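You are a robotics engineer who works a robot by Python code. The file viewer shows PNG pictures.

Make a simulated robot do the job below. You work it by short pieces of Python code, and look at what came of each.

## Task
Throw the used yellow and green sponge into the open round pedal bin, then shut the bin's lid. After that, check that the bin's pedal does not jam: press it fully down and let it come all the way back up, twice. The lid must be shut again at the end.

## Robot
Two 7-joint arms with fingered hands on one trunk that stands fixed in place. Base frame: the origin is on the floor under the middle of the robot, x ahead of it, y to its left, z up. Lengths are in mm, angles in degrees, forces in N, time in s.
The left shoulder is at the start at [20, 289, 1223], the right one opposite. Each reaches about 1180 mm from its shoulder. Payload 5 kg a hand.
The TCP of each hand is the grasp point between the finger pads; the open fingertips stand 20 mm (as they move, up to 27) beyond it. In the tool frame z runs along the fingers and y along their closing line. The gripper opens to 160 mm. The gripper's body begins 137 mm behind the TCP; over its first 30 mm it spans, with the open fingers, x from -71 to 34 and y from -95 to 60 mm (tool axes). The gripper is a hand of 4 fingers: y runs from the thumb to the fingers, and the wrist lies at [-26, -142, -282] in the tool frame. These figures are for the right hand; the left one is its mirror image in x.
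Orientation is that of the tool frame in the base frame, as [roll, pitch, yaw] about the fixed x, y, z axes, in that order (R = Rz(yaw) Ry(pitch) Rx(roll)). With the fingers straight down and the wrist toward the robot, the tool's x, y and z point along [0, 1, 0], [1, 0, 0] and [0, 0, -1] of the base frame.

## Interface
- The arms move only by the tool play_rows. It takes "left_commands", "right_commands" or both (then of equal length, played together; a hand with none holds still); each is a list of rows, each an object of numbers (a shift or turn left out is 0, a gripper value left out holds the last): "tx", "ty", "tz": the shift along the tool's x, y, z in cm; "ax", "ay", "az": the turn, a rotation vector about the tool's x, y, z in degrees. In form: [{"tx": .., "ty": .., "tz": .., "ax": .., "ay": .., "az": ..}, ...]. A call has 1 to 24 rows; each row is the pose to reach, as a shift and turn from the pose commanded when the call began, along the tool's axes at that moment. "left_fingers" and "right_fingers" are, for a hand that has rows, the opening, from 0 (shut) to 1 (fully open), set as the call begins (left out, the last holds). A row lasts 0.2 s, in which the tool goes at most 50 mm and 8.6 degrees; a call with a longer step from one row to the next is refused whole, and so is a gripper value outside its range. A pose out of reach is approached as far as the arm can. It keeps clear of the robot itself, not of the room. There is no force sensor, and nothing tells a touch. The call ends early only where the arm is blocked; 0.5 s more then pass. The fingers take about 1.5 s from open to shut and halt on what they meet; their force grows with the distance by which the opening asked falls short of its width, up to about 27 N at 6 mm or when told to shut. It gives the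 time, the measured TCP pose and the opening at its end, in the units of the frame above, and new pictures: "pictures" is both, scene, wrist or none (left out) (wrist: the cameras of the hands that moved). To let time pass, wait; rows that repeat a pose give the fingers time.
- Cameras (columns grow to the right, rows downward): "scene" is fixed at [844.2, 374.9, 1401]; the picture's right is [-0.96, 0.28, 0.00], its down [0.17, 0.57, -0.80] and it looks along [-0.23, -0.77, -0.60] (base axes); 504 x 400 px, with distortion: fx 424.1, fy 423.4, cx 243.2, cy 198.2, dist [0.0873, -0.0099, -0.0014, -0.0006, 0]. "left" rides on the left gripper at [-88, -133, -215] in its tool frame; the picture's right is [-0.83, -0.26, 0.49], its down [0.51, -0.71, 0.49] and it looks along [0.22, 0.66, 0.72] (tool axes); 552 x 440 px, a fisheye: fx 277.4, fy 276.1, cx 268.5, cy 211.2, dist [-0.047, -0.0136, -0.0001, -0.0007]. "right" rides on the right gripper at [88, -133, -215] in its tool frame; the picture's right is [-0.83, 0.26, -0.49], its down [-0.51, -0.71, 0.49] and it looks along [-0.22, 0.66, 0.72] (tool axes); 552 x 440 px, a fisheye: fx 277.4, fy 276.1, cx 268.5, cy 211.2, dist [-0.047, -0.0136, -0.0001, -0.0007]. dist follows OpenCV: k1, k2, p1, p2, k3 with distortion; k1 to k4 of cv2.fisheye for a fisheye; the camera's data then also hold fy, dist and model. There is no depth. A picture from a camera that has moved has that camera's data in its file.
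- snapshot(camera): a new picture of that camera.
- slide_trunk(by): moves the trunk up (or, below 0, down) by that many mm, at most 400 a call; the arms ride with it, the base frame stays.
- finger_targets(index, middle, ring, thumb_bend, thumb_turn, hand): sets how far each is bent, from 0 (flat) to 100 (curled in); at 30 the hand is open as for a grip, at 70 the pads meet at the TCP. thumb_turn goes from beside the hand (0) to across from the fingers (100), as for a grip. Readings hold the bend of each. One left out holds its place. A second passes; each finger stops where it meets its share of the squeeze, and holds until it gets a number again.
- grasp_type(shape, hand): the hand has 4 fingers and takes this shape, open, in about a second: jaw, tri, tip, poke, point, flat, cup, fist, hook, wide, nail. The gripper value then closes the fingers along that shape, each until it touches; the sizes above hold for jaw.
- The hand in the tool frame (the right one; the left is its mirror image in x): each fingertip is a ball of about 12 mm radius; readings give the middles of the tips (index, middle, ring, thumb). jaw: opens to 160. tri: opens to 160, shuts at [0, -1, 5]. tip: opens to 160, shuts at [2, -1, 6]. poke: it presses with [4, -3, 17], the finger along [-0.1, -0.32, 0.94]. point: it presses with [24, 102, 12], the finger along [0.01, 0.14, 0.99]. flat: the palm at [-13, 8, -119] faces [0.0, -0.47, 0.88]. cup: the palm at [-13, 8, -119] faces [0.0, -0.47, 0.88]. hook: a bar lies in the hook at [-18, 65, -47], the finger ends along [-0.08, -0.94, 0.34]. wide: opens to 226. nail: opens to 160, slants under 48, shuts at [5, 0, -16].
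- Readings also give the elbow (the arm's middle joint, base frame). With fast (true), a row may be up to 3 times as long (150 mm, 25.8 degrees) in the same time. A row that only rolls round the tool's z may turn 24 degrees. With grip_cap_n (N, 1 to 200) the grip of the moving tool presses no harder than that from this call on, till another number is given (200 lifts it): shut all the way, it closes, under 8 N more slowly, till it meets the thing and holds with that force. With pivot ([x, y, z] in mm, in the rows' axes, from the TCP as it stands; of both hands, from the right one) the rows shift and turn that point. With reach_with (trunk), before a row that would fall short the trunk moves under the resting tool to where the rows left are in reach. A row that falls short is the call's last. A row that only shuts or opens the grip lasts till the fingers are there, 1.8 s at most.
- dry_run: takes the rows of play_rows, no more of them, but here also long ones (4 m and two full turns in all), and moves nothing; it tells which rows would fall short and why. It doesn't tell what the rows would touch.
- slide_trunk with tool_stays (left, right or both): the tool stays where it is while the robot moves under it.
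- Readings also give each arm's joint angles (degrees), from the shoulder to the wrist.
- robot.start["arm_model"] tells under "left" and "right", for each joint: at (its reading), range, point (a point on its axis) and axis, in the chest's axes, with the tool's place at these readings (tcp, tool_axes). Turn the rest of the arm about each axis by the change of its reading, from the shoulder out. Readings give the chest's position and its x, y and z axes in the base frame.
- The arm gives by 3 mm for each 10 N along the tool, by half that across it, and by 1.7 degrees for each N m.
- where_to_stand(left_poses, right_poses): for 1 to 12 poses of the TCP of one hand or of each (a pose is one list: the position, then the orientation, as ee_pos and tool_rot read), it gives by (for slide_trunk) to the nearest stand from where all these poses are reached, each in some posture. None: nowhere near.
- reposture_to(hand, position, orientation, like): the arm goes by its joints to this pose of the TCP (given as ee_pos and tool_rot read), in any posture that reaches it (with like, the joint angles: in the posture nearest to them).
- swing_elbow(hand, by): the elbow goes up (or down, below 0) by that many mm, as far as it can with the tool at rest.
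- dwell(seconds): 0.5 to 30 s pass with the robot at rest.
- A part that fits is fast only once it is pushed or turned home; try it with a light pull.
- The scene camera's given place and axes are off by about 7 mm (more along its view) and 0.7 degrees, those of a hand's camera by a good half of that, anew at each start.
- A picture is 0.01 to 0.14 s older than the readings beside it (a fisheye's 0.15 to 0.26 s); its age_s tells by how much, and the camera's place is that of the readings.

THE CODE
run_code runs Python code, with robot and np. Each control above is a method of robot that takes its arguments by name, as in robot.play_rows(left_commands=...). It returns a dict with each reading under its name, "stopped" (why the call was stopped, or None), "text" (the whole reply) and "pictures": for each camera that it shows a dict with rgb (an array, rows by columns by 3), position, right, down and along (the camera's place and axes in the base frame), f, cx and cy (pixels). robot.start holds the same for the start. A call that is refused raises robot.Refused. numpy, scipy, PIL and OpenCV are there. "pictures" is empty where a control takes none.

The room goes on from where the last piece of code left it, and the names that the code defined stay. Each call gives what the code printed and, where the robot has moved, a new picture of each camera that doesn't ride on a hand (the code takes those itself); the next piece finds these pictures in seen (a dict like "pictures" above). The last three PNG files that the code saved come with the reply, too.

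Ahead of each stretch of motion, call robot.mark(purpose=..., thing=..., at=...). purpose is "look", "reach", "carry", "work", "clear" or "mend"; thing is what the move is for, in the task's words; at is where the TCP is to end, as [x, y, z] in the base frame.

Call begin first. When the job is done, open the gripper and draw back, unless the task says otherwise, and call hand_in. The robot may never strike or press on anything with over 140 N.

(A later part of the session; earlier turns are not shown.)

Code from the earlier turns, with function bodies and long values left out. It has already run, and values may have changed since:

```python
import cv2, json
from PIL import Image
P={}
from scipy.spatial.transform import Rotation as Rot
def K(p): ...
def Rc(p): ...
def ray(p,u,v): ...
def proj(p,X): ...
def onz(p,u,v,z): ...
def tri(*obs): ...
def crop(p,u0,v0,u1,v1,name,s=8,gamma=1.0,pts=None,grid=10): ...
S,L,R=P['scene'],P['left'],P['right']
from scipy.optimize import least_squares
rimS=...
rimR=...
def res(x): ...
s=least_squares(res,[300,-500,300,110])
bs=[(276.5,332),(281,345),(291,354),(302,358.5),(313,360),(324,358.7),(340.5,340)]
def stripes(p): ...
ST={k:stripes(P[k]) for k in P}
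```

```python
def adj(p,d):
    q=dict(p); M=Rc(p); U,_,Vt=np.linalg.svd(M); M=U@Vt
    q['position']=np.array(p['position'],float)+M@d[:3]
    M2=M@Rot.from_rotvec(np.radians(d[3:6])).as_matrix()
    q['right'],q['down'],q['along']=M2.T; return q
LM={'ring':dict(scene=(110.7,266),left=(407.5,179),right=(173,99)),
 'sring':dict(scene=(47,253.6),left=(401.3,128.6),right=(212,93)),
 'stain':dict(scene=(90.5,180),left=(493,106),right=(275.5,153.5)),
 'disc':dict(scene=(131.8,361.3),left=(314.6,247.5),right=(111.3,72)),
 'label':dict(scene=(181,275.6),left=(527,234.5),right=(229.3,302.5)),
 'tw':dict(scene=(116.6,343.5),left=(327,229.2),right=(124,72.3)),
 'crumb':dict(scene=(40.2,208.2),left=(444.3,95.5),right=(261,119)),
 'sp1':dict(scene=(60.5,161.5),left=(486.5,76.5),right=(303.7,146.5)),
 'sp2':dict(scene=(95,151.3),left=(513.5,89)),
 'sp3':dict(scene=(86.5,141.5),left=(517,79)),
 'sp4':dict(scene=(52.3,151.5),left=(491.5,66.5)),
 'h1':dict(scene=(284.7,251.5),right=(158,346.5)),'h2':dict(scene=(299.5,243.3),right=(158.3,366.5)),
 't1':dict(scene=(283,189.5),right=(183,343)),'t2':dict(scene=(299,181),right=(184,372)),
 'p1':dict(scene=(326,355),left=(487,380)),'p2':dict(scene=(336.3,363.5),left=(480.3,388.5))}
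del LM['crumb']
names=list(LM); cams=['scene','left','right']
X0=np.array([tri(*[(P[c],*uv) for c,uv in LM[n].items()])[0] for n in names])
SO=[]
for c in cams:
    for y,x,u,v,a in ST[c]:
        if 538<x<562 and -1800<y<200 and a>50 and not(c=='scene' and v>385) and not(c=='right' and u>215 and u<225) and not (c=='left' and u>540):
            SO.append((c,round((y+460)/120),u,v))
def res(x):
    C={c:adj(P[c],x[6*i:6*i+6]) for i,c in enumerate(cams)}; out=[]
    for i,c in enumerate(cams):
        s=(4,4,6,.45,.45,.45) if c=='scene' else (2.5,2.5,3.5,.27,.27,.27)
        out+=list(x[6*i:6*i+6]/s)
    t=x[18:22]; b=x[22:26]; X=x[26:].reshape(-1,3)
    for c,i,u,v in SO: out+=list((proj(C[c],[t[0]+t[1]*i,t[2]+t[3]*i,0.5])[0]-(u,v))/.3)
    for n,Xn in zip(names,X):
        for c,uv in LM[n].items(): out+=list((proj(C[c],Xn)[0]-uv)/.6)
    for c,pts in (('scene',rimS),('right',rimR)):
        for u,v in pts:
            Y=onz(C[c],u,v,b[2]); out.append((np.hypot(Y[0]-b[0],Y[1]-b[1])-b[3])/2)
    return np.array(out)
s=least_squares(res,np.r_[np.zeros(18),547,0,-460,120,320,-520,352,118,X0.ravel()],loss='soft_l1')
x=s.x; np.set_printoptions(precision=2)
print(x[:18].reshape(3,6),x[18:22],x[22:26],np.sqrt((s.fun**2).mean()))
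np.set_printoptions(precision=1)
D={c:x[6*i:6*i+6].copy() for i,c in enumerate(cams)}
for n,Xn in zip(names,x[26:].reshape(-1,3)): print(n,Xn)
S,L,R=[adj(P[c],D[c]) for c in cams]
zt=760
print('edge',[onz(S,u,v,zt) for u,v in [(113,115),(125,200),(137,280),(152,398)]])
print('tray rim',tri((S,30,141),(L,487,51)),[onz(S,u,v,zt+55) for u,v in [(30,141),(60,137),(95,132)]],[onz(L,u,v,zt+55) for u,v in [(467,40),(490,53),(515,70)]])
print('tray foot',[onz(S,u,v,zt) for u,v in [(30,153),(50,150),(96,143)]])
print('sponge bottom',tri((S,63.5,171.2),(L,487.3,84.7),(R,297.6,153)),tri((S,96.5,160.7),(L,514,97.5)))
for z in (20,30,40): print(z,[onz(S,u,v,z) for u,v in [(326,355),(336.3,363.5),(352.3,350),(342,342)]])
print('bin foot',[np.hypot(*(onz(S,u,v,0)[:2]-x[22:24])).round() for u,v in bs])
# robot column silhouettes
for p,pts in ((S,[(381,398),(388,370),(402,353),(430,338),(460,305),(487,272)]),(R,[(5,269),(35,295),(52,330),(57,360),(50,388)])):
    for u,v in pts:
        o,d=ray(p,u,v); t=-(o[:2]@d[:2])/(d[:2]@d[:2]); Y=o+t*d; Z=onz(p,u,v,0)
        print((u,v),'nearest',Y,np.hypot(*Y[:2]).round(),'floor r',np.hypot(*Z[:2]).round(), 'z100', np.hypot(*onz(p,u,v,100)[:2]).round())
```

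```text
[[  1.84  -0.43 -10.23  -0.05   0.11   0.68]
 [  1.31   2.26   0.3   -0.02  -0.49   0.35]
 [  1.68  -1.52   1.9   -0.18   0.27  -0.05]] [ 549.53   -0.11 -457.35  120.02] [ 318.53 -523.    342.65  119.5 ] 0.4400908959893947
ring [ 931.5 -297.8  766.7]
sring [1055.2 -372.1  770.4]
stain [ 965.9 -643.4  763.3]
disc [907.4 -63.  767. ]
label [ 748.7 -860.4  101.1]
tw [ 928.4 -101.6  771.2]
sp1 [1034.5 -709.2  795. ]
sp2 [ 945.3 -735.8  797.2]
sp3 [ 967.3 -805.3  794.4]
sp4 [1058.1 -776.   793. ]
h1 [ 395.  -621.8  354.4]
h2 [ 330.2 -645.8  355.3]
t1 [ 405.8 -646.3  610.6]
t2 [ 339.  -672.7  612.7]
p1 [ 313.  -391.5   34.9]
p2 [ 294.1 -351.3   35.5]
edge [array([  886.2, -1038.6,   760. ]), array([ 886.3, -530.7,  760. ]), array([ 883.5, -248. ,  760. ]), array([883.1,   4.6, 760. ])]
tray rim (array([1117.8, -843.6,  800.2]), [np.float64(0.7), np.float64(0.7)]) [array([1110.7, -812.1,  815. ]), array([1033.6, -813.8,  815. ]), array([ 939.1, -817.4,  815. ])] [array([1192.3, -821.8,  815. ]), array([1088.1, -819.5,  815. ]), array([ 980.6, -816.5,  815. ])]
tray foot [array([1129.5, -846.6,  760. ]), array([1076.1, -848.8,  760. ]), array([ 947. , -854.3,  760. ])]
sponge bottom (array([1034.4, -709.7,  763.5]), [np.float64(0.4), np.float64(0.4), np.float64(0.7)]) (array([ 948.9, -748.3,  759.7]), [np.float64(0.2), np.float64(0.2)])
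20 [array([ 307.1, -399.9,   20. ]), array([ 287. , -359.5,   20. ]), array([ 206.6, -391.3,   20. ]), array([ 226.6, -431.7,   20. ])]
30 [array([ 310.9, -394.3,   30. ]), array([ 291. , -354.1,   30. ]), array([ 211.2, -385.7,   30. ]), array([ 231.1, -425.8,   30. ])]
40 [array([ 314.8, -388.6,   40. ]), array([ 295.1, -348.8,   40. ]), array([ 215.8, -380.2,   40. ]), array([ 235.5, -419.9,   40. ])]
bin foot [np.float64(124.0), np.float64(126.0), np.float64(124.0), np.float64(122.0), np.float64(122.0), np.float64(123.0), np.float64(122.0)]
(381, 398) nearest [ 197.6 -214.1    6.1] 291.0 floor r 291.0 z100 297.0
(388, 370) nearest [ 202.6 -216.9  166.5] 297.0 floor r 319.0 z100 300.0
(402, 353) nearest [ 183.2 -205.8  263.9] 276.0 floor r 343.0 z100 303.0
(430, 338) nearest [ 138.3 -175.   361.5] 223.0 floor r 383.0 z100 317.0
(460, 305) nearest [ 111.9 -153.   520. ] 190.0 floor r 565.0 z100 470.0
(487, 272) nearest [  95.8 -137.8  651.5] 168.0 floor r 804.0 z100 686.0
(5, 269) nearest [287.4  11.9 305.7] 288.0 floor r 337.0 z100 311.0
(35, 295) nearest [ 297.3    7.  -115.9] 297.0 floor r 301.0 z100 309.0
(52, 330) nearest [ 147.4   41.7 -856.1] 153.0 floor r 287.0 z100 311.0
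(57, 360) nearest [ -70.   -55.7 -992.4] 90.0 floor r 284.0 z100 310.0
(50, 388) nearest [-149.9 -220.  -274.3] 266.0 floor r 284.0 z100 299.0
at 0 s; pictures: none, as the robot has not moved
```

```python
AM=robot.start['arm_model']
def fk(q,hand='right',chest=None,axes=None):
    m=AM[hand]; T=np.eye(4); pts=[]
    for i in range(7):
        a=np.array(m['axis'][i]);a=a/np.linalg.norm(a);p=np.array(m['point'][i])
        pts.append(T[:3,:3]@p+T[:3,3])
        Ri=Rot.from_rotvec(a*np.radians(q[i]-m['at'][i])).as_matrix()
        Ti=np.eye(4);Ti[:3,:3]=Ri;Ti[:3,3]=p-Ri@p;T=T@Ti
    tcp=T[:3,:3]@m['tcp']+T[:3,3]; Rt=T[:3,:3]@np.array(m['tool_axes']).T
    A=np.array(robot.start['chest axes'] if axes is None else axes).T; c=np.array(robot.start['chest position'] if chest is None else chest)
    return A@tcp+c,A@Rt,np.array(pts)@A.T+c
print(fk(robot.start['right_joint angles']))
def Rm(rpy): return Rot.from_euler('xyz',rpy,degrees=True).as_matrix()
def rpy(M): return Rot.from_matrix(M).as_euler('xyz',degrees=True)
def ori(az,fwd=0,roll=0):
    # y along azimuth az, z down; fwd tilts z toward +y; roll tilts z toward -x (wrist moves to tool +x)
    a=np.radians(az); y=np.array([np.cos(a),np.sin(a),0]); z=np.array([0,0,-1.]); M=np.c_[np.cross(y,z),y,z]
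    return M@Rot.from_euler('x',-fwd,degrees=True).as_matrix()@Rot.from_euler('y',-roll,degrees=True).as_matrix()
W=np.array([-26,-142,-282.]); CAM=np.array([88,-133,-215.])
spc=np.array([1001,-756.5,781]); 
sh=np.array([20,-289,1010.])
for az in (17,10,5,0):
  for fwd in (4,8):
    for roll in (30,35,40,45,50):
        M=ori(az,fwd,roll); tcp=spc-M@np.array([3,0,11.])
        w=tcp+M@W
        tips=[(tcp+M@np.array(t))[2] for t in ([0,-59,10],[11,59,12],[-19,59,12])]
        print(az,fwd,roll,'dist',np.linalg.norm(w-sh).round(),'tips z',np.array(tips),'cam',(tcp+M@CAM).round())
```

```text
(array([ 433.3, -617.6, 1044. ]), array([[ 0.,  1.,  0.],
       [ 1., -0., -0.],
       [-0.,  0., -1.]]), array([[  20.6, -208.7, 1222.7],
       [  20.6, -289.5, 1222.8],
       [  76.4, -301.2, 1344.1],
       [ 221.9, -358.1, 1617.7],
       [ 257.2, -462.8, 1537.5],
       [ 288.8, -643.5, 1325. ],
       [ 322.2, -643.5, 1281.3]]))
17 4 30 dist 887.0 tips z [779.2 780.3 795.2] cam [ 809. -620.  925.]
17 4 35 dist 872.0 tips z [779.4 779.7 796.9] cam [ 807. -608.  908.]
17 4 40 dist 858.0 tips z [779.6 779.2 798.5] cam [ 805. -597.  890.]
17 4 45 dist 845.0 tips z [779.7 778.8 799.9] cam [ 803. -587.  871.]
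17 4 50 dist 834.0 tips z [779.8 778.4 801.3] cam [ 802. -579.  852.]
17 8 30 dist 874.0 tips z [775.1 784.4 799.2] cam [ 800. -623.  914.]
17 8 35 dist 859.0 tips z [775.3 783.9 800.9] cam [ 799. -610.  898.]
17 8 40 dist 846.0 tips z [775.5 783.4 802.5] cam [ 798. -599.  880.]
17 8 45 dist 834.0 tips z [775.6 782.9 803.9] cam [ 797. -589.  861.]
17 8 50 dist 824.0 tips z [775.7 782.5 805.3] cam [ 798. -580.  842.]
10 4 30 dist 886.0 tips z [779.2 780.3 795.2] cam [ 827. -598.  925.]
10 4 35 dist 874.0 tips z [779.4 779.7 796.9] cam [ 826. -585.  908.]
10 4 40 dist 862.0 tips z [779.6 779.2 798.5] cam [ 826. -574.  890.]
10 4 45 dist 852.0 tips z [779.7 778.8 799.9] cam [ 825. -564.  871.]
10 4 50 dist 844.0 tips z [779.8 778.4 801.3] cam [ 825. -556.  852.]
10 8 30 dist 872.0 tips z [775.1 784.4 799.2] cam [ 818. -599.  914.]
10 8 35 dist 860.0 tips z [775.3 783.9 800.9] cam [ 818. -586.  898.]
10 8 40 dist 849.0 tips z [775.5 783.4 802.5] cam [ 819. -575.  880.]
10 8 45 dist 840.0 tips z [775.6 782.9 803.9] cam [ 819. -565.  861.]
10 8 50 dist 833.0 tips z [775.7 782.5 805.3] cam [ 821. -557.  842.]
5 4 30 dist 888.0 tips z [779.2 780.3 795.2] cam [ 842. -583.  925.]
5 4 35 dist 877.0 tips z [779.4 779.7 796.9] cam [ 842. -570.  908.]
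5 4 40 dist 868.0 tips z [779.6 779.2 798.5] cam [ 842. -559.  890.]
5 4 45 dist 860.0 tips z [779.7 778.8 799.9] cam [ 843. -550.  871.]
5 4 50 dist 854.0 tips z [779.8 778.4 801.3] cam [ 843. -542.  852.]
5 8 30 dist 872.0 tips z [775.1 784.4 799.2] cam [ 832. -584.  914.]
5 8 35 dist 862.0 tips z [775.3 783.9 800.9] cam [ 834. -571.  898.]
5 8 40 dist 854.0 tips z [775.5 783.4 802.5] cam [ 835. -560.  880.]
5 8 45 dist 847.0 tips z [775.6 782.9 803.9] cam [ 837. -550.  861.]
5 8 50 dist 842.0 tips z [775.7 782.5 805.3] cam [ 839. -542.  842.]
0 4 30 dist 891.0 tips z [779.2 780.3 795.2] cam [ 858. -570.  925.]
0 4 35 dist 883.0 tips z [779.4 779.7 796.9] cam [ 859. -557.  908.]
0 4 40 dist 876.0 tips z [779.6 779.2 798.5] cam [ 860. -546.  890.]
0 4 45 dist 870.0 tips z [779.7 778.8 799.9] cam [ 861. -537.  871.]
0 4 50 dist 866.0 tips z [779.8 778.4 801.3] cam [ 863. -529.  852.]
0 8 30 dist 875.0 tips z [775.1 784.4 799.2] cam [ 848. -570.  914.]
0 8 35 dist 867.0 tips z [775.3 783.9 800.9] cam [ 850. -557.  898.]
0 8 40 dist 861.0 tips z [775.5 783.4 802.5] cam [ 853. -546.  880.]
0 8 45 dist 856.0 tips z [775.6 782.9 803.9] cam [ 855. -537.  861.]
0 8 50 dist 853.0 tips z [775.7 782.5 805.3] cam [ 858. -529.  842.]
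at 0 s; pictures: none, as the robot has not moved
```

```python
BC=np.array([318.5,-523]); nP=np.array([-0.375,0.927]); tP=np.array([0.927,0.375])
SPH=[((-26,-142,-282),60),((-26,-85,-206),55),((-26,-52,-162),48),((-45,0,-130),35),((0,0,-130),35),((-56,45,-105),24),((15,45,-105),24),((10,-40,-120),32),((0,-65,-70),22),((-56,42,-55),24),((-50,10,-50),20),((12,30,-55),17),((88,-133,-215),35)]
def rbase(z): return np.interp(z,[0,180,264,361,520,650,1000],[298,298,278,225,192,170,160])
def clear(tcp,M):
    cb=[];cr=[];cf=[]
    for c,r in SPH:
        X=tcp+M@np.array(c)
        cb.append(np.hypot(*(X[:2]-BC))-124-r); cr.append(np.hypot(*X[:2])-rbase(X[2])-r); cf.append(X[2]-r)
    return min(cb),min(cr),min(cf),int(np.argmin(cb)),int(np.argmin(cr))
tipP=np.r_[BC+nP*150,22]; TIP=np.array([5.2,0.8,5.7]); FD=np.array([-0.1,-0.32,0.94])
rows=[]
for az in list(range(10,80,10))+list(range(-170,-100,10)):
  for fwd in (-10,0,10,20,30):
    for roll in range(-40,55,5):
        M=ori(az,fwd,roll); tcp=tipP-M@TIP; c=clear(tcp,M); d=np.linalg.norm(tcp+M@W-sh)
        sl=np.degrees(np.arccos(-(M@FD)[2]))
        if min(c[:3])>15 and d<845: rows.append((sl,az,fwd,roll,d,*c))
rows.sort()
print(np.array([r for r in rows if r[1]>0][:15])); print(np.array([r for r in rows if r[1]<0][:15]))
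Mg=ori(17,7,40); tg=spc-Mg@np.array([2,0,11.])
print('uprights',[onz(S,u,v,762) for u,v in [(5,200),(12,176)]], tri((S,4,199),(L,435.5,75)),tri((S,11,175),(L,459,63)))
def pose(p,M): return [float(v) for v in list(p)+list(rpy(M))]
for ps in ([pose(tg,Mg)],[pose(tipP,ori(45,15,35))],[pose(tipP,ori(-150,0,-15))],[pose([318,-523,430],ori(22,0,15))]):
    r=robot.where_to_stand(right_poses=ps); print(r['text'])
```

```text
[[ 53.8  60.  -10.   40.  735.2  16.3  46.1  41.4  10.   12. ]
 [ 58.   60.  -10.   45.  747.6  21.2  41.2  37.5  10.    1. ]
 [ 58.2  60.    0.   50.  788.1  17.3  41.7  38.8  10.    6. ]
 [ 58.2  70.    0.   50.  795.6  15.6  43.6  38.8   8.    6. ]
 [ 62.4  60.  -10.   50.  762.5  26.1  29.   33.2  10.    1. ]
 [ 62.4  70.  -10.   50.  767.9  18.8  37.2  33.2   8.    6. ]]
[[  12.8 -160.    10.   -15.   842.1   19.8   51.1   42.5   11.     5. ]
 [  12.8 -150.    10.   -15.   830.8   16.7   51.2   42.5   11.     3. ]
 [  16.4 -150.    10.   -20.   836.7   21.9   41.1   36.6   11.     3. ]
 [  16.4 -140.    10.   -20.   824.4   18.5   17.9   36.6   11.     1. ]
 [  20.6 -150.    10.   -25.   844.9   27.    25.    30.3   11.     1. ]
 [  21.  -160.     0.   -15.   796.6   21.7   47.6   40.8   12.     5. ]
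 [  21.  -150.     0.   -15.   786.5   16.9   48.7   40.8   11.     3. ]
 [  23.4 -170.     0.   -20.   814.6   18.1   37.9   34.1   12.     5. ]
 [  23.4 -160.     0.   -20.   804.1   26.9   40.1   34.1   11.     5. ]
 [  23.4 -150.     0.   -20.   793.3   22.1   35.8   34.1   11.     1. ]
 [  23.4 -140.     0.   -20.   782.3   17.    17.4   34.1   11.     1. ]
 [  26.6 -170.     0.   -25.   825.6   35.2   31.6   27.1   12.     5. ]
 [  26.6 -160.     0.   -25.   814.2   31.9   33.4   27.1   11.     5. ]
 [  26.6 -150.     0.   -25.   802.6   27.2   18.3   27.1   11.     1. ]
 [  30.2 -170.     0.   -30.   838.8   40.5   26.1   20.    11.     5. ]]
uprights [array([1166.1, -615.6,  762. ]), array([1162.8, -726.9,  762. ])] (array([1161.7, -599.6,  773.5]), [np.float64(1.9), np.float64(1.9)]) (array([1162.1, -719.8,  769.6]), [np.float64(0.0), np.float64(0.0)])
by: None
by: -200.0
by: -200.0
by: 0.0
at 0 s; pictures: scene
```

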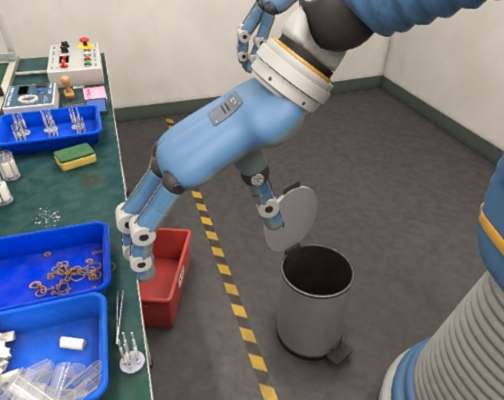

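```python
for az in (17,25):
  for fwd in (4,8,12,16):
    out=[]
    for roll in (35,40,45,50,55,60):
        M=ori(az,fwd,roll); t=spc-M@np.array([2,0,11.])
        r=robot.where_to_stand(right_poses=[pose(t,M)])
        out.append((roll,int(np.linalg.norm(t+M@W-sh)),r.get('by')))
    print(az,fwd,out)
print(r)
```

```text
17 4 [(35, 871, None), (40, 857, None), (45, 844, None), (50, 833, None), (55, 824, None), (60, 817, -200.0)]
17 8 [(35, 858, None), (40, 845, None), (45, 833, None), (50, 823, None), (55, 816, -200.0), (60, 810, -200.0)]
17 12 [(35, 847, None), (40, 834, None), (45, 823, None), (50, 814, -200.0), (55, 808, -200.0), (60, 803, -200.0)]
17 16 [(35, 836, None), (40, 824, None), (45, 814, -200.0), (50, 806, -200.0), (55, 801, -200.0), (60, 797, -200.0)]
25 4 [(35, 873, None), (40, 857, None), (45, 842, None), (50, 828, None), (55, 817, -200.0), (60, 807, -200.0)]
25 8 [(35, 863, None), (40, 847, None), (45, 833, None), (50, 820, None), (55, 809, -200.0), (60, 801, -200.0)]
25 12 [(35, 854, None), (40, 838, None), (45, 824, None), (50, 813, -200.0), (55, 803, -200.0), (60, 796, -200.0)]
25 16 [(35, 845, None), (40, 830, None), (45, 817, -200.0), (50, 806, -200.0), (55, 798, -200.0), (60, 791, -200.0)]
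{'stopped': None, 'text': 'by: -200.0', 'by': -200.0, 'pictures': {}}
at 0 s; pictures: scene
```

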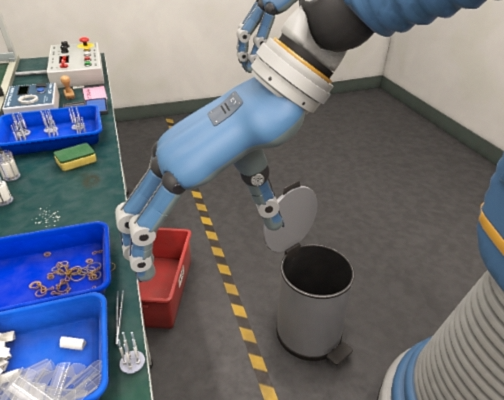

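```python
def rel(p0,M0,p,M):
    t=M0.T@(np.array(p,float)-p0)/10; a=np.degrees(Rot.from_matrix(M0.T@M).as_rotvec())
    return dict(tx=float(t[0]),ty=float(t[1]),tz=float(t[2]),ax=float(a[0]),ay=float(a[1]),az=float(a[2]))
st=robot.start
p0=np.array(st['right_ee_pos']);M0=Rm(st['right_tool_rot'])
for fwd,roll in ((7,35),(7,40),(7,45),(7,50)):
    M=ori(17,fwd,roll); t=spc-M@np.array([2,0,11.])
    r=robot.dry_run(right_commands=[rel(p0,M0,t+[0,0,210],M)])
    print(fwd,roll,int(np.linalg.norm(t+M@W-sh)),r['text'])
print(r.keys())
```

```text
7 35 861 every row is in reach
right fingertips at the last pose, as now bent (base frame): [[1083.0, -719.0, 1003.0], [1090.0, -743.0, 1020.0], [1094.0, -763.0, 1041.0], [910.0, -779.0, 989.0]]
7 40 848 every row is in reach
right fingertips at the last pose, as now bent (base frame): [[1083.0, -719.0, 1003.0], [1089.0, -742.0, 1021.0], [1093.0, -760.0, 1044.0], [910.0, -779.0, 989.0]]
7 45 836 every row is in reach
right fingertips at the last pose, as now bent (base frame): [[1084.0, -719.0, 1002.0], [1089.0, -740.0, 1022.0], [1091.0, -756.0, 1047.0], [910.0, -778.0, 988.0]]
7 50 826 every row is in reach
right fingertips at the last pose, as now bent (base frame): [[1084.0, -719.0, 1001.0], [1088.0, -738.0, 1023.0], [1090.0, -753.0, 1049.0], [910.0, -778.0, 988.0]]
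dict_keys(['stopped', 'text', 'every row is in reach', 'right fingertips at the last pose, as now bent (base frame)', 'pictures'])
at 0 s; pictures: scene
```

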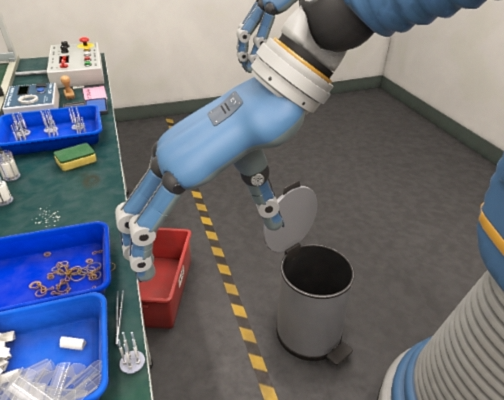

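```python
Mg=ori(17,6,43); tg=spc-Mg@np.array([2,0,11.])
off=np.array([0,0,210.])
Mp=ori(-155,0,-18); tp=tipP-Mp@TIP
seq=[(tg-Mg[:,2]*110,Mg),(tg,Mg),(tg+[-30,20,80],Mg),([760,-640,860],ori(10,6,30)),([450,-520,720],ori(0,0,15)),([318,-523,450],ori(0,-5,10)),
 ([330,-560,660],ori(-40,-10,-10)),([385,-690,660],ori(-68,-10,-20)),([385,-690,580],ori(-68,-10,-20)),([340,-580,580],ori(-68,-10,-20)),
 ([330,-400,560],ori(-120,-5,-20)),(tp+[10,30,300],Mp),(tp,Mp)]
r=robot.dry_run(right_commands=[rel(p0,M0,np.array(p)+off,M) for p,M in seq]); print(r['text'])
```

```text
right hand would fall short: row 6, 11, 12, 13 (row 6: joint 4 at its end (1 is at the shoulder); short by 237.0 mm and 5.0 degrees; another posture of the arm reaches the last pose; with reach_with the robot looks for a place from which the rows are in reach)
right fingertips at the last pose, as now bent (base frame): [[183.0, -425.0, 235.0], [170.0, -400.0, 225.0], [157.0, -374.0, 222.0], [345.0, -338.0, 234.0]]
at 0 s; pictures: scene
```

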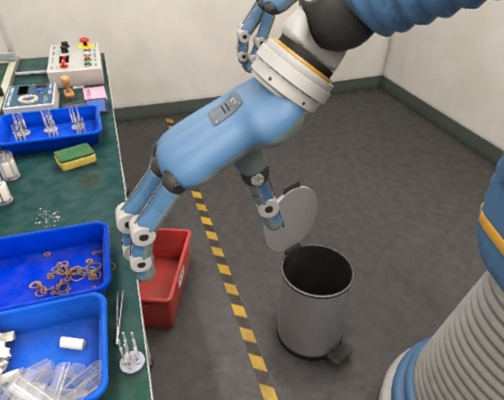

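```python
rng=np.array(AM['right']['range']); 
_ax=np.array(AM['right']['axis']);_ax/=np.linalg.norm(_ax,axis=1)[:,None];_pt=np.array(AM['right']['point']);_at=np.array(AM['right']['at'])
_K=[np.array([[0,-a[2],a[1]],[a[2],0,-a[0]],[-a[1],a[0],0]]) for a in _ax]
_A=np.array(robot.start['chest axes']).T
def fkj(q,chest):
    Rr=_A.copy();t=np.array(chest,float);ps=[];ax=[]
    for i in range(7):
        ps.append(Rr@_pt[i]+t);ax.append(Rr@_ax[i])
        th=np.radians(q[i]-_at[i]);Ri=np.eye(3)+np.sin(th)*_K[i]+(1-np.cos(th))*_K[i]@_K[i]
        t=t+Rr@(_pt[i]-Ri@_pt[i]);Rr=Rr@Ri
    tcp=Rr@AM['right']['tcp']+t;Rt=Rr@np.array(AM['right']['tool_axes']).T
    ps=np.array(ps);ax=np.array(ax)
    J=np.r_[np.cross(ax,tcp-ps).T,ax.T*300]
    return tcp,Rt,ps,J
def ik(q,p,M,chest,it=60):
    q=np.array(q,float)
    for i in range(it):
        tcp,Rt,ps,J=fkj(q,chest)
        e=np.r_[p-tcp,Rot.from_matrix(M@Rt.T).as_rotvec()*300]
        if np.linalg.norm(e)<.3: break
        dq=np.degrees(J.T@np.linalg.solve(J@J.T+100*np.eye(6),e)); dq*=min(1,20/np.abs(dq).max())
        q=np.clip(q+dq,rng[:,0],rng[:,1])
    return q,np.linalg.norm(e),ps
def swiv(ps):
    s,e,w=ps[1],ps[3],ps[5];n=(w-s)/np.linalg.norm(w-s);v=(e-s)-n*((e-s)@n)
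    o=np.array([0,-1,0.]);o=o-n*(o@n);o/=np.linalg.norm(o);u=np.cross(o,n)
    return np.degrees(np.arctan2(v@u,v@o))
def sols(p,M,chest,n=80):
    out={}
    for k in range(n):
        q,e,ps=ik(np.random.uniform(rng[:,0],rng[:,1]),np.array(p,float),M,chest)
        if e<1:
            key=(int(swiv(ps)//25),q[5]>0,abs(q[2])>110); m=np.minimum(q-rng[:,0],rng[:,1]-q).min()
            out[key]=np.r_[swiv(ps),q,ps[3]]
    return np.array([out[k] for k in sorted(out,key=lambda k:(k[1],k[0]))])
ch=np.array([9,-4.2,1012.])
np.set_printoptions(precision=0,linewidth=150)
print(swiv(fkj(_at,ch)[2]))
for nm,(p,M) in dict(grasp=seq[1],drop=seq[5],lid=seq[8],pedal=seq[12]).items():
    print(nm);print(sols(p,M,ch))
```

```text
125.5375715973313
grasp
[[-118.   74.   16. -147.   34.  163.  -47.  -66.  437. -430.  924.]
 [ -39.   76.   36.  135.   34. -143.  -43.  -34.  391. -534.  948.]
 [ -13.   84.   40.  105.   34. -125.  -37.  -26.  384. -551.  986.]
 [  12.   93.   40.   75.   34. -105.  -30.  -20.  385. -551. 1026.]
 [  38.  101.   36.   46.   34.  -82.  -23.  -19.  392. -535. 1063.]
 [  56.  105.   32.   26.   34.  -59.  -17.  -24.  402. -515. 1082.]
 [  99.  106.   21.  -15.   34.   26.  -13.  -71.  429. -456. 1097.]
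 [ 113.  105.   17.  -28.   34.   52.  -16.  -84.  437. -436. 1090.]
 [-161.   84.    9. -108.   34.  -46.   40.   99.  456. -389.  974.]
 [-155.   82.    9. -113.   34.  -42.   41.  100.  455. -393.  966.]
 [-142.   79.   11. -125.   34.  -33.   44.  105.  450. -402.  948.]
 [-118.   74.   16. -147.   34.  -17.   47.  114.  437. -430.  924.]
 [ -30.   79.   38.  125.   34.   43.   41.  149.  388. -542.  960.]
 [   9.   92.   40.   80.   34.   72.   31.  159.  384. -552. 1020.]
 [  60.  105.   31.   23.   34.  126.   16.  154.  404. -511. 1085.]
 [  80.  107.   26.    3.   34.  163.   13.  135.  416. -484. 1096.]
 [ 131.  101.   13.  -45.   34. -103.   21.   89.  447. -413. 1074.]
 [ 157.   95.    9.  -69.   34.  -78.   29.   88.  457. -391. 1041.]]
drop
[[-137.   -6.  -17. -127.  136. -164.  -92.  -55.   -6. -181.  578.]
 [ -66.  136.  147.   24.  136. -154.  -66.    8. -211. -545.  726.]
 [ -30.  118.  117.   21.  136. -163.  -53.   46. -132. -695.  895.]
 [  51.  118.   46.  -21.  136.  158.  -57.  144.  303. -619. 1127.]
 [  98.   97.    8.  -33.  136.  154.  -76. -172.  460. -373. 1040.]
 [-109.  -24.    0. -143.  136.   23.   83.  150. -137. -312.  593.]
 [  -2.   50.   97.   75.  136.    3.   48. -100.    1. -738. 1018.]
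 [   8.  165.   81.  -45.  136.   -3.   48.  -87.   56. -735. 1053.]
 [   8.  -16.   99.  136.  136.   -3.   48.  -87.   58. -735. 1054.]
 [  49.  119.   48.  -21.  136.  -21.   57.  -39.  292. -628. 1127.]
 [  67.  111.   32.  -24.  136.  -25.   64.  -20.  379. -539. 1116.]
 [  89.  101.   15.  -30.  136.  -26.   73.    0.  446. -420. 1068.]
 [ 132.   78.  -15.  -50.  136.  -19.   89.   38.  445. -202.  896.]]
lid
[[-162.   39.   -5. -101.  127.  164. -105.  -16.  306. -285.  667.]
 [-113.    0.   12. -124.  127. -164. -105.   30.   42. -407.  580.]
 [ -61.  142.  139.   46.  127. -141.  -81.   72. -160. -601.  746.]
 [ -39.  -59.   54. -129.  127. -136.  -67.   88. -177. -666.  871.]
 [  23.    9.  118.  120.  127. -156.  -31.  151.    9. -697. 1199.]
 [   8.   36.  114.  102.  127. -144.  -38.  130.  -61. -713. 1137.]
 [  67.  142.   38.  -46.  127.  151.  -33. -129.  248. -582. 1266.]
 [  56.  -29.  136.  134.  127.  162.  -29. -147.  190. -618. 1267.]
 [  89.  126.   24.  -49.  127.  139.  -46. -103.  356. -498. 1225.]
 [ 117.  105.   10.  -57.  127.  136.  -63.  -79.  445. -395. 1111.]
 [ 152.   78.   -3.  -73.  127.  142.  -85.  -54.  458. -301.  913.]
 [-166.   42.   -6.  -98.  127.  -19.  103.  160.  326. -281.  685.]
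 [-137.   18.    2. -114.  127.    1.  108. -172.  171. -335.  593.]
 [ -97.  -12.   20. -129.  127.   25.   99. -135.  -41. -469.  606.]
 [ -60.  141.  138.   46.  127.   40.   81. -107. -161. -605.  751.]
 [ -44.  -53.   51. -131.  127.   43.   71.  -96. -177. -652.  838.]
 [ -29.  108.  121.   56.  127.   44.   61.  -84. -169. -687.  929.]
 [  -1.   56.  113.   89.  127.   40.   43.  -60.  -97. -715. 1093.]
 [  19.   16.  117.  116.  127.   28.   33.  -36.  -12. -703. 1183.]
 [  45.  -18.  129.  131.  127.   -3.   27.   12.  126. -651. 1256.]
 [  74.  -44.  147.  133.  127.  -35.   37.   61.  288. -554. 1257.]
 [  59.  148.   42.  -46.  127.  -22.   31.   39.  209. -607. 1268.]
 [  77.  134.   32.  -47.  127.  -36.   38.   64.  300. -545. 1254.]
 [ 170.   63.   -6.  -84.  127.  -31.   94.  140.  418. -278.  806.]
 [ 176.   57.   -6.  -88.  127.  -28.   97.  145.  397. -275.  770.]]
pedal
[[-128.    2.  -20. -147.   54.  117.  -72.  165.   67. -151.  589.]
 [ -19.   15.   19.  110.   54. -150.  -86. -151.  146. -405.  598.]
 [  38.   40.   15.   51.   54. -103.  -65. -136.  285. -379.  662.]
 [ 110.   49.  -13.  -16.   54.  -26.  -36. -153.  327. -196.  699.]
 [-129.    3.  -21. -146.   54.  -64.   72.  -15.   68. -149.  589.]
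 [ -56.    2.    9.  147.   54.   -2.   90.   12.   68. -341.  570.]
 [ -41.    7.   14.  132.   54.   11.   89.   19.   95. -374.  579.]
 [  -6.   21.   20.   96.   54.   41.   82.   34.  179. -413.  612.]
 [ -20.   15.   19.  111.   54.   29.   86.   28.  143. -404.  597.]
 [  24.   35.   18.   64.   54.   66.   71.   42.  256. -399.  647.]
 [  27.   36.   18.   62.   54.   68.   70.   43.  262. -396.  650.]
 [  58.   46.    9.   32.   54.   94.   56.   45.  318. -338.  681.]
 [  87.   50.   -3.    5.   54.  124.   43.   39.  338. -260.  698.]
 [ 108.   49.  -13.  -14.   54.  152.   36.   28.  329. -200.  700.]]
at 0 s; pictures: none, as the robot has not moved
```

```python
np.set_printoptions(precision=1,linewidth=150)
Mg=ori(17,4,45); tg=spc-Mg@np.array([2,0,11.])
off=np.array([0,0,200.]); sh=np.array([20,-289,1022.])
seq=[(tg-Mg[:,2]*110,Mg),(tg,Mg),(tg+[-30,20,80],Mg),([740,-640,850],ori(14,-5,32)),([470,-530,690],ori(12,-20,18)),([315,-515,440],ori(10,-22,12)),
 ([335,-540,660],ori(-30,-25,5)),([368,-625,675],ori(-60,-25,0)),([368,-625,610],ori(-68,-25,0)),([338,-550,610],ori(-68,-28,0)),
 ([340,-400,520],ori(-120,-15,-10)),(tp+[10,30,300],Mp),(tp,Mp)]
r=robot.dry_run(right_commands=[rel(p0,M0,np.array(p)+off,M) for p,M in seq]); print(r['text'])
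print([int(np.linalg.norm(np.array(p)+M@W-sh)) for p,M in seq])
```

```text
every row is in reach
right fingertips at the last pose, as now bent (base frame): [[183.0, -425.0, 225.0], [170.0, -400.0, 215.0], [157.0, -374.0, 212.0], [345.0, -338.0, 224.0]]
[793, 844, 811, 634, 441, 424, 396, 469, 474, 417, 352, 557, 806]
at 0 s; pictures: scene
```

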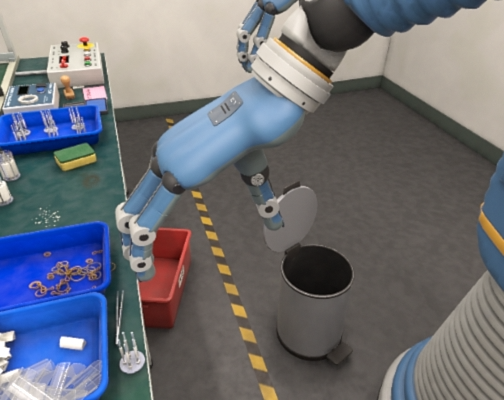

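```python
from scipy.interpolate import CubicSpline, PchipInterpolator
from scipy.spatial.transform import RotationSpline
def show(r):
    for k in ['stopped','time','right_ee_pos','right_tool_rot','right_opening','right_bend','right_fingertips','right_joint angles','right_elbow','chest position']:
        print(k,r.get(k))
robot.mark(purpose='reach',thing='yellow and green sponge',at=[float(v) for v in tg])
r=robot.slide_trunk(by=-200,tool_stays='left'); print(r['text'])
r=robot.grasp_type(shape='tip',hand='right'); show(r); last=r
```

```text
time: 3.8
left_ee_pos: [764.2, -57.2, 1017.8]
left_tool_rot: [-179.8, -0.1, 90.0]
left_opening: 159.8
left_shape: jaw
left_bend: [30.0, 30.0, 30.0, 30.0, 97.0]
left_fingertips: [[-10.5, 91.2, 4.8], [19.6, 91.6, 6.2], [47.7, 92.9, -0.4], [-0.6, -92.8, 3.7]]
left_joint angles: [133.6, 4.8, 60.7, 73.9, 105.4, 64.6, -116.0]
left_elbow: [356.7, 297.1, 1322.7]
right_ee_pos: [439.5, -620.7, 838.6]
right_tool_rot: [-179.9, -0.1, 90.1]
right_opening: 159.6
right_shape: jaw
right_bend: [30.0, 30.0, 30.0, 30.0, 97.0]
right_fingertips: [[11.4, 90.9, 4.6], [-18.2, 92.6, 5.2], [-47.8, 93.2, 0.1], [-0.6, -92.9, 3.5]]
right_joint angles: [155.1, 5.1, -58.9, 125.4, -97.2, 47.9, 60.1]
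right_elbow: [223.0, -360.0, 1418.1]
trunk travel left (down, up): [-25.0, 665.0]
chest position: [6.4, -3.1, 1023.6]
chest axes: [[1.0, 0.0, -0.0066], [0.0, 1.0, 0.003], [0.0066, -0.003, 1.0]]
stopped None
time 4.7
right_ee_pos [439.2, -620.7, 838.7]
right_tool_rot [-179.9, 0.0, 90.0]
right_opening 151.8
right_bend [30.0, 92.0, 92.0, 30.0, 97.0]
right_fingertips [[0.9, 91.0, 3.7], [-15.8, -5.1, -70.9], [-45.4, -10.7, -79.3], [-0.6, -92.9, 3.5]]
right_joint angles [155.1, 5.0, -58.9, 125.5, -97.1, 47.8, 60.1]
right_elbow [223.0, -360.0, 1418.1]
chest position [6.3, -3.0, 1023.6]
at 5 s; pictures: scene
```

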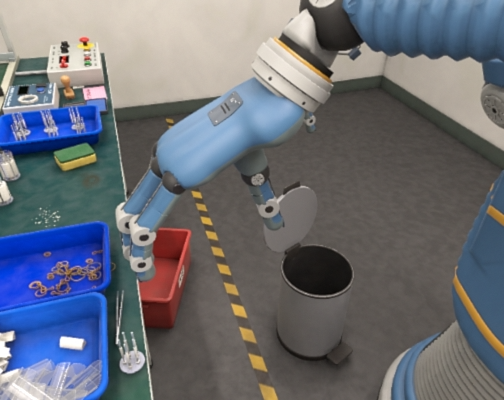

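```python
R1=adj(robot.snapshot(camera='right')['pictures']['right'],D['right'])
Image.fromarray(R1['rgb']).resize((1104,880),Image.LANCZOS).save('a.png')
CMD=[np.array(last['right_ee_pos']),Rm(last['right_tool_rot'])]
def plan(wps,vmax=42,wmax=7.5,nmin=3,start=None):
    p0,M0=CMD if start is None else start
    ps=np.array([p0]+[np.array(w[0],float) for w in wps]); Rs=Rot.from_matrix([M0]+[w[1] for w in wps])
    d=[max(np.linalg.norm(ps[i+1]-ps[i])/vmax,np.degrees((Rs[i].inv()*Rs[i+1]).magnitude())/wmax,1e-3) for i in range(len(wps))]
    t=np.r_[0,np.cumsum(d)]
    cs=CubicSpline(t,ps,bc_type='natural'); rs=RotationSpline(t,Rs)
    tt=np.linspace(0,t[-1],600); pp=cs(tt); rr=rs(tt)
    ds=np.maximum(np.linalg.norm(np.diff(pp,axis=0),axis=1)/vmax,np.degrees((rr[:-1].inv()*rr[1:]).magnitude())/wmax)
    s=np.r_[0,np.cumsum(ds)]
    n=nmin
    while True:
        w=np.ones(n)
        if n>=4: w[0]=.5;w[-1]=.35;w[-2]=.75
        elif n>=2: w[-1]=.6
        if w.sum()>=s[-1]: break
        n+=1
    ti=np.interp(np.cumsum(w)/w.sum()*s[-1],s,tt)
    return [(cs(x),rs(x).as_matrix()) for x in ti]
def rows_of(path): return [rel(CMD[0],CMD[1],p,M) for p,M in path]
def dry(path):
    return robot.dry_run(right_commands=rows_of(path))['text']
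def play(path,**kw):
    global last
    r=robot.play_rows(right_commands=rows_of(path),**kw); last=r
    if r['stopped'] is None: CMD[0],CMD[1]=np.array(path[-1][0],float),path[-1][1]
    else: CMD[0],CMD[1]=np.array(r['right_ee_pos']),Rm(r['right_tool_rot'])
    show(r); print('err',np.array(r['right_ee_pos'])-path[-1][0],np.degrees(Rot.from_matrix(path[-1][1].T@Rm(r['right_tool_rot'])).as_rotvec()))
    return r
def wrist(name='w.png'):
    p=adj(robot.snapshot(camera='right')['pictures']['right'],D['right'])
    Image.fromarray(p['rgb']).resize((1104,880),Image.LANCZOS).save(name); return p
Mg=ori(17,4,45); tg=np.array([1001,-756.5,782])-Mg@np.array([0,0,11.])
pre=tg-Mg[:,2]*100
path=plan([([730,-635,880],ori(10,2,25)),(pre,Mg)])
print(len(path),pre); t=dry(path); print(t)
if 'every row' in t:
    play(path,right_fingers=0.88); R2=wrist()
```

```text
15 [ 972.8 -683.   860.3]
every row is in reach
right fingertips at the last pose, as now bent (base frame): [[1060.0, -657.0, 866.0], [950.0, -646.0, 926.0], [947.0, -659.0, 955.0], [884.0, -710.0, 855.0]]
stopped None
time 11.9
right_ee_pos [971.5, -682.1, 865.4]
right_tool_rot [174.4, 45.0, 103.0]
right_opening 140.7
right_bend [34.0, 93.0, 95.0, 35.0, 98.0]
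right_fingertips [[0.2, 82.2, 6.5], [-16.5, -5.8, -73.2], [-44.1, -11.5, -87.2], [0.2, -84.6, 4.8]]
right_joint angles [113.9, -0.7, -48.0, 57.8, -89.5, 19.9, 72.7]
right_elbow [439.4, -309.1, 1184.0]
chest position [9.4, -3.1, 1023.1]
err [-1.3  0.9  5.1] [ 0.1 -0.1 -0. ]
at 12 s; pictures: scene, a.png, w.png
```

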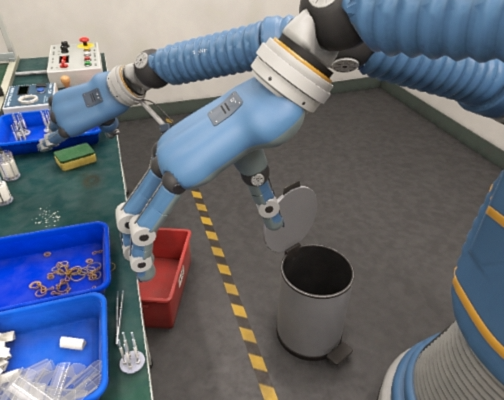

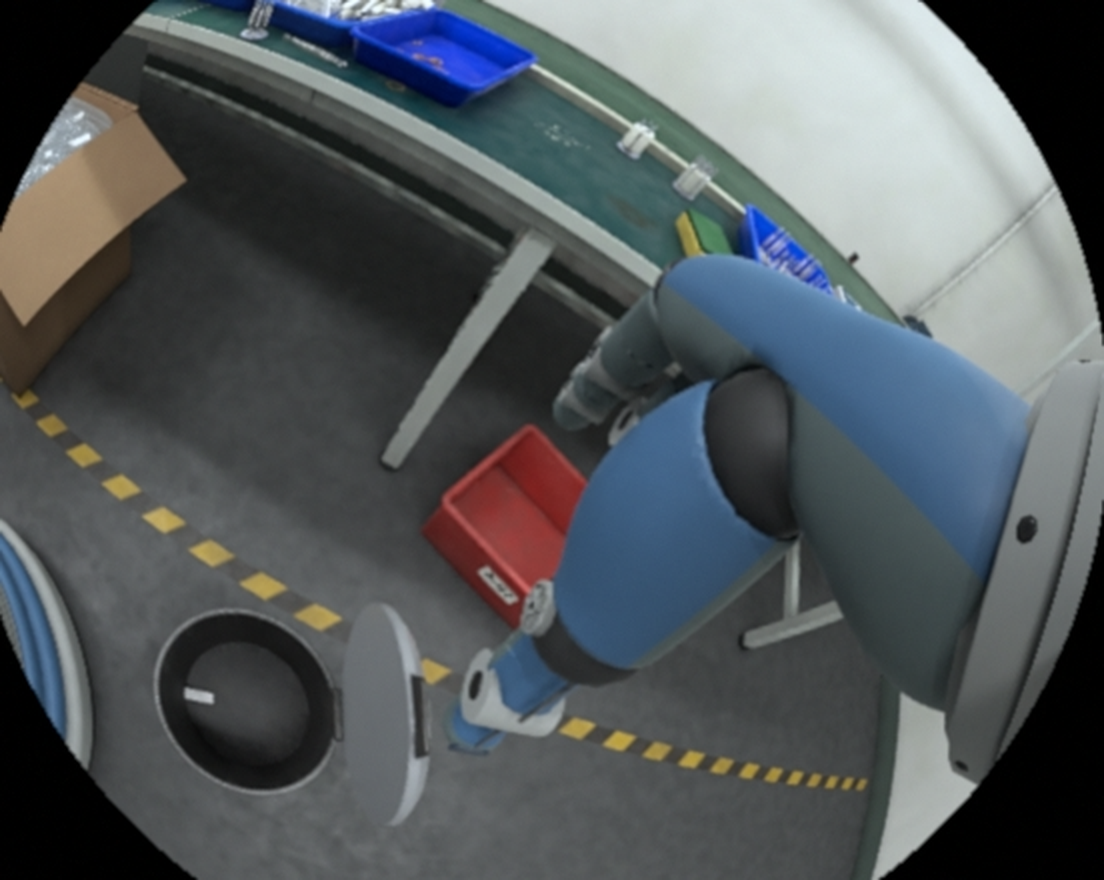

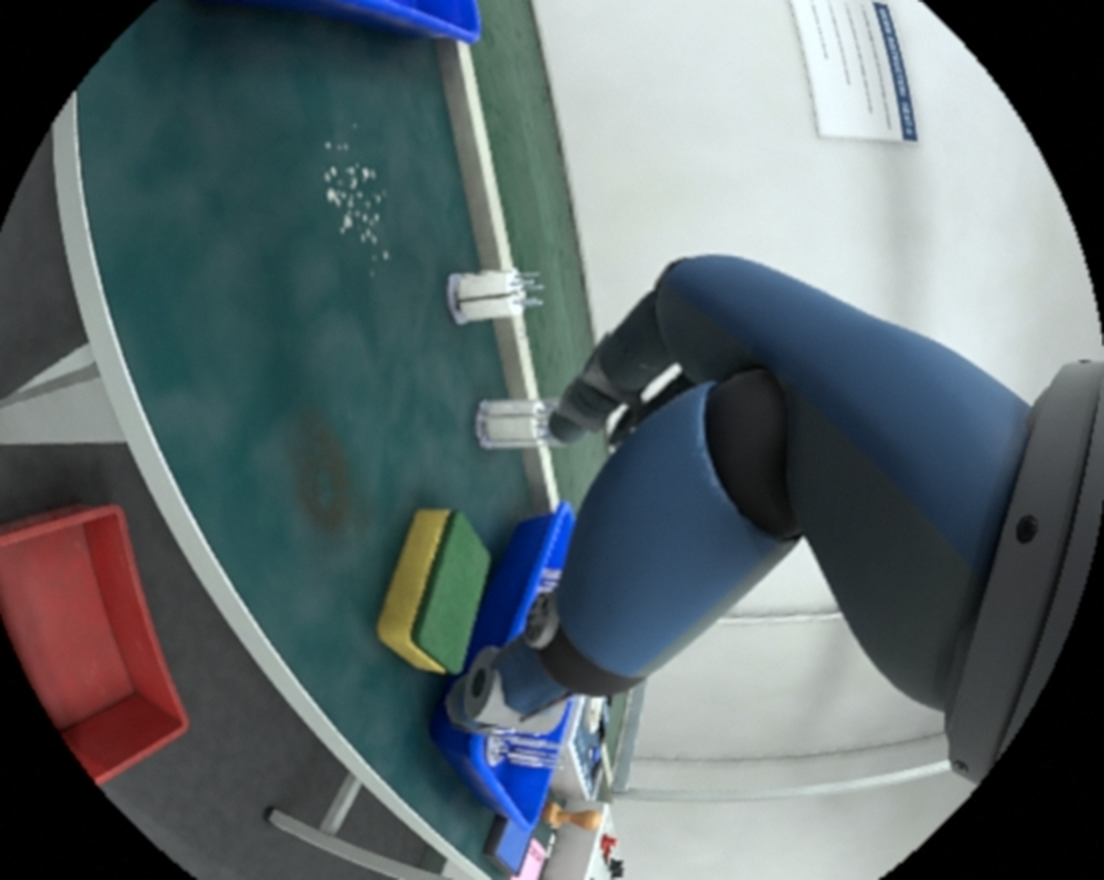

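```python
cor=np.array([[1034.5,-709.2],[945.3,-735.8],[967.3,-805.3],[1058.1,-776]])
pts=[np.r_[c,z] for c in cor for z in (762,795)]
crop(R2,175,240,275,350,'a.png',s=9,pts=pts)
r=robot.snapshot(camera='scene'); S2=adj(r['pictures']['scene'],D['scene']); show(r)
ft=[np.array(last['right_ee_pos'])+Rm(last['right_tool_rot'])@np.array(t) for t in last['right_fingertips']]
crop(S2,20,70,150,190,'b.png',s=8,pts=pts+ft)
```

```text
stopped None
time None
right_ee_pos None
right_tool_rot None
right_opening None
right_bend None
right_fingertips None
right_joint angles None
right_elbow None
chest position None
at 12 s; pictures: a.png, b.png
```

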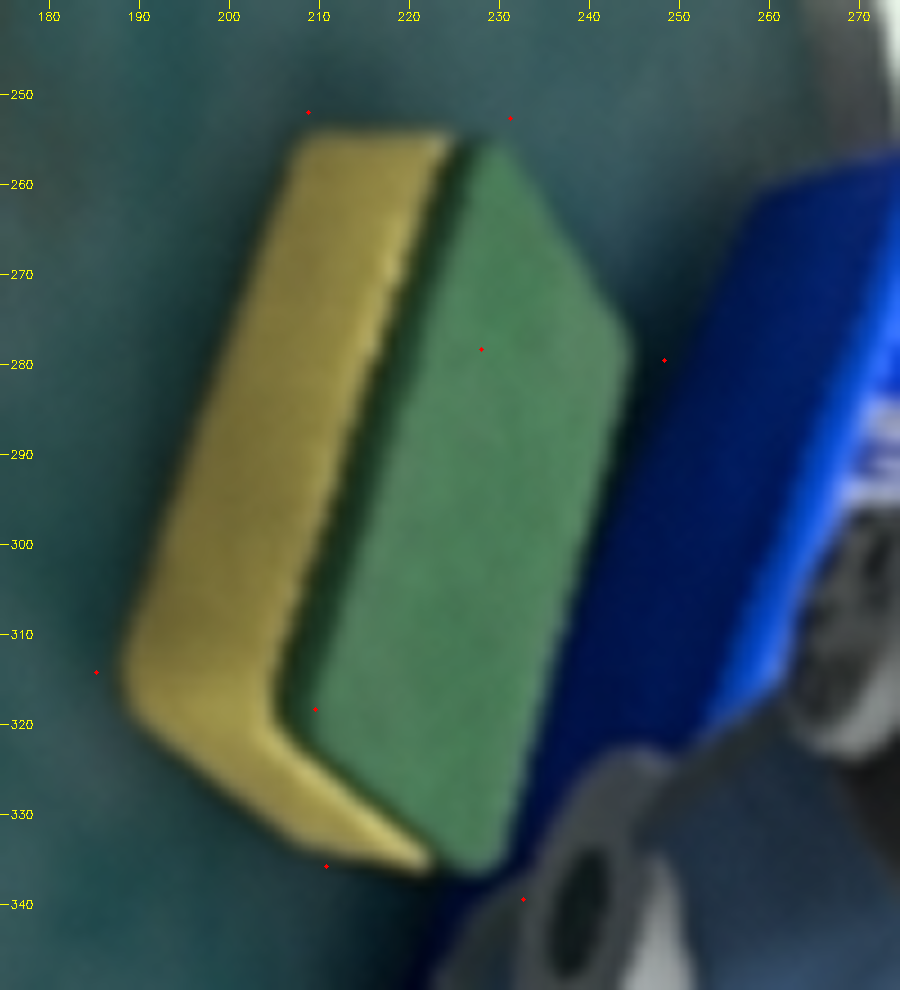

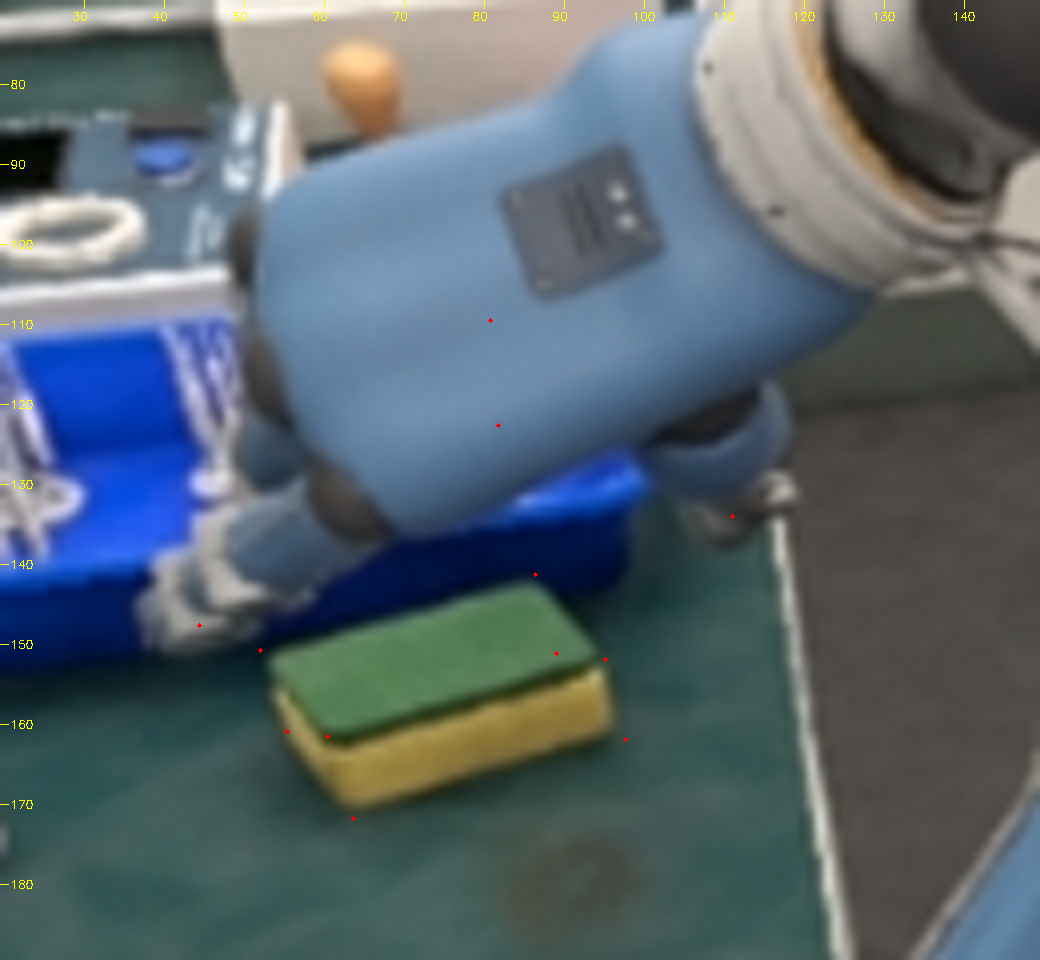

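```python
def sync():
    CMD[0],CMD[1]=np.array(last['right_ee_pos']),Rm(last['right_tool_rot'])
def tips(r=None):
    r=r or last
    return np.array([np.array(r['right_ee_pos'])+Rm(r['right_tool_rot'])@np.array(t) for t in r['right_fingertips']])
sync()
tg=np.array([1000,-757.5,780.5])-Mg@np.array([0,0,10.])
robot.mark(purpose='reach',thing='yellow and green sponge',at=[float(v) for v in tg])
path=plan([(tg,Mg)],vmax=32); t=dry(path); print(len(path),t)
if 'every row' in t:
    play(path); print(tips()); R3=wrist()
```

```text
5 every row is in reach
right fingertips at the last pose, as now bent (base frame): [[1078.0, -730.0, 786.0], [976.0, -714.0, 849.0], [973.0, -727.0, 878.0], [919.0, -778.0, 776.0]]
stopped None
time 14.3
right_ee_pos [998.3, -750.4, 785.8]
right_tool_rot [174.7, 44.2, 103.2]
right_opening 140.7
right_bend [34.0, 93.0, 95.0, 35.0, 98.0]
right_fingertips [[0.2, 82.2, 6.5], [-16.5, -5.8, -73.2], [-44.1, -11.5, -87.2], [0.2, -84.6, 4.8]]
right_joint angles [100.7, 9.6, -52.1, 37.6, -94.2, 22.1, 84.5]
right_elbow [452.4, -387.5, 1086.1]
chest position [9.5, -3.8, 1022.9]
err [ 0.8  0.5 -1.8] [ 0.2  0.7 -0.1]
[[1078.4 -730.7  786.5]
 [ 977.3 -715.7  849.2]
 [ 972.9 -727.4  878. ]
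 [ 918.7 -777.9  776.6]]
at 14 s; pictures: scene, w.png
```

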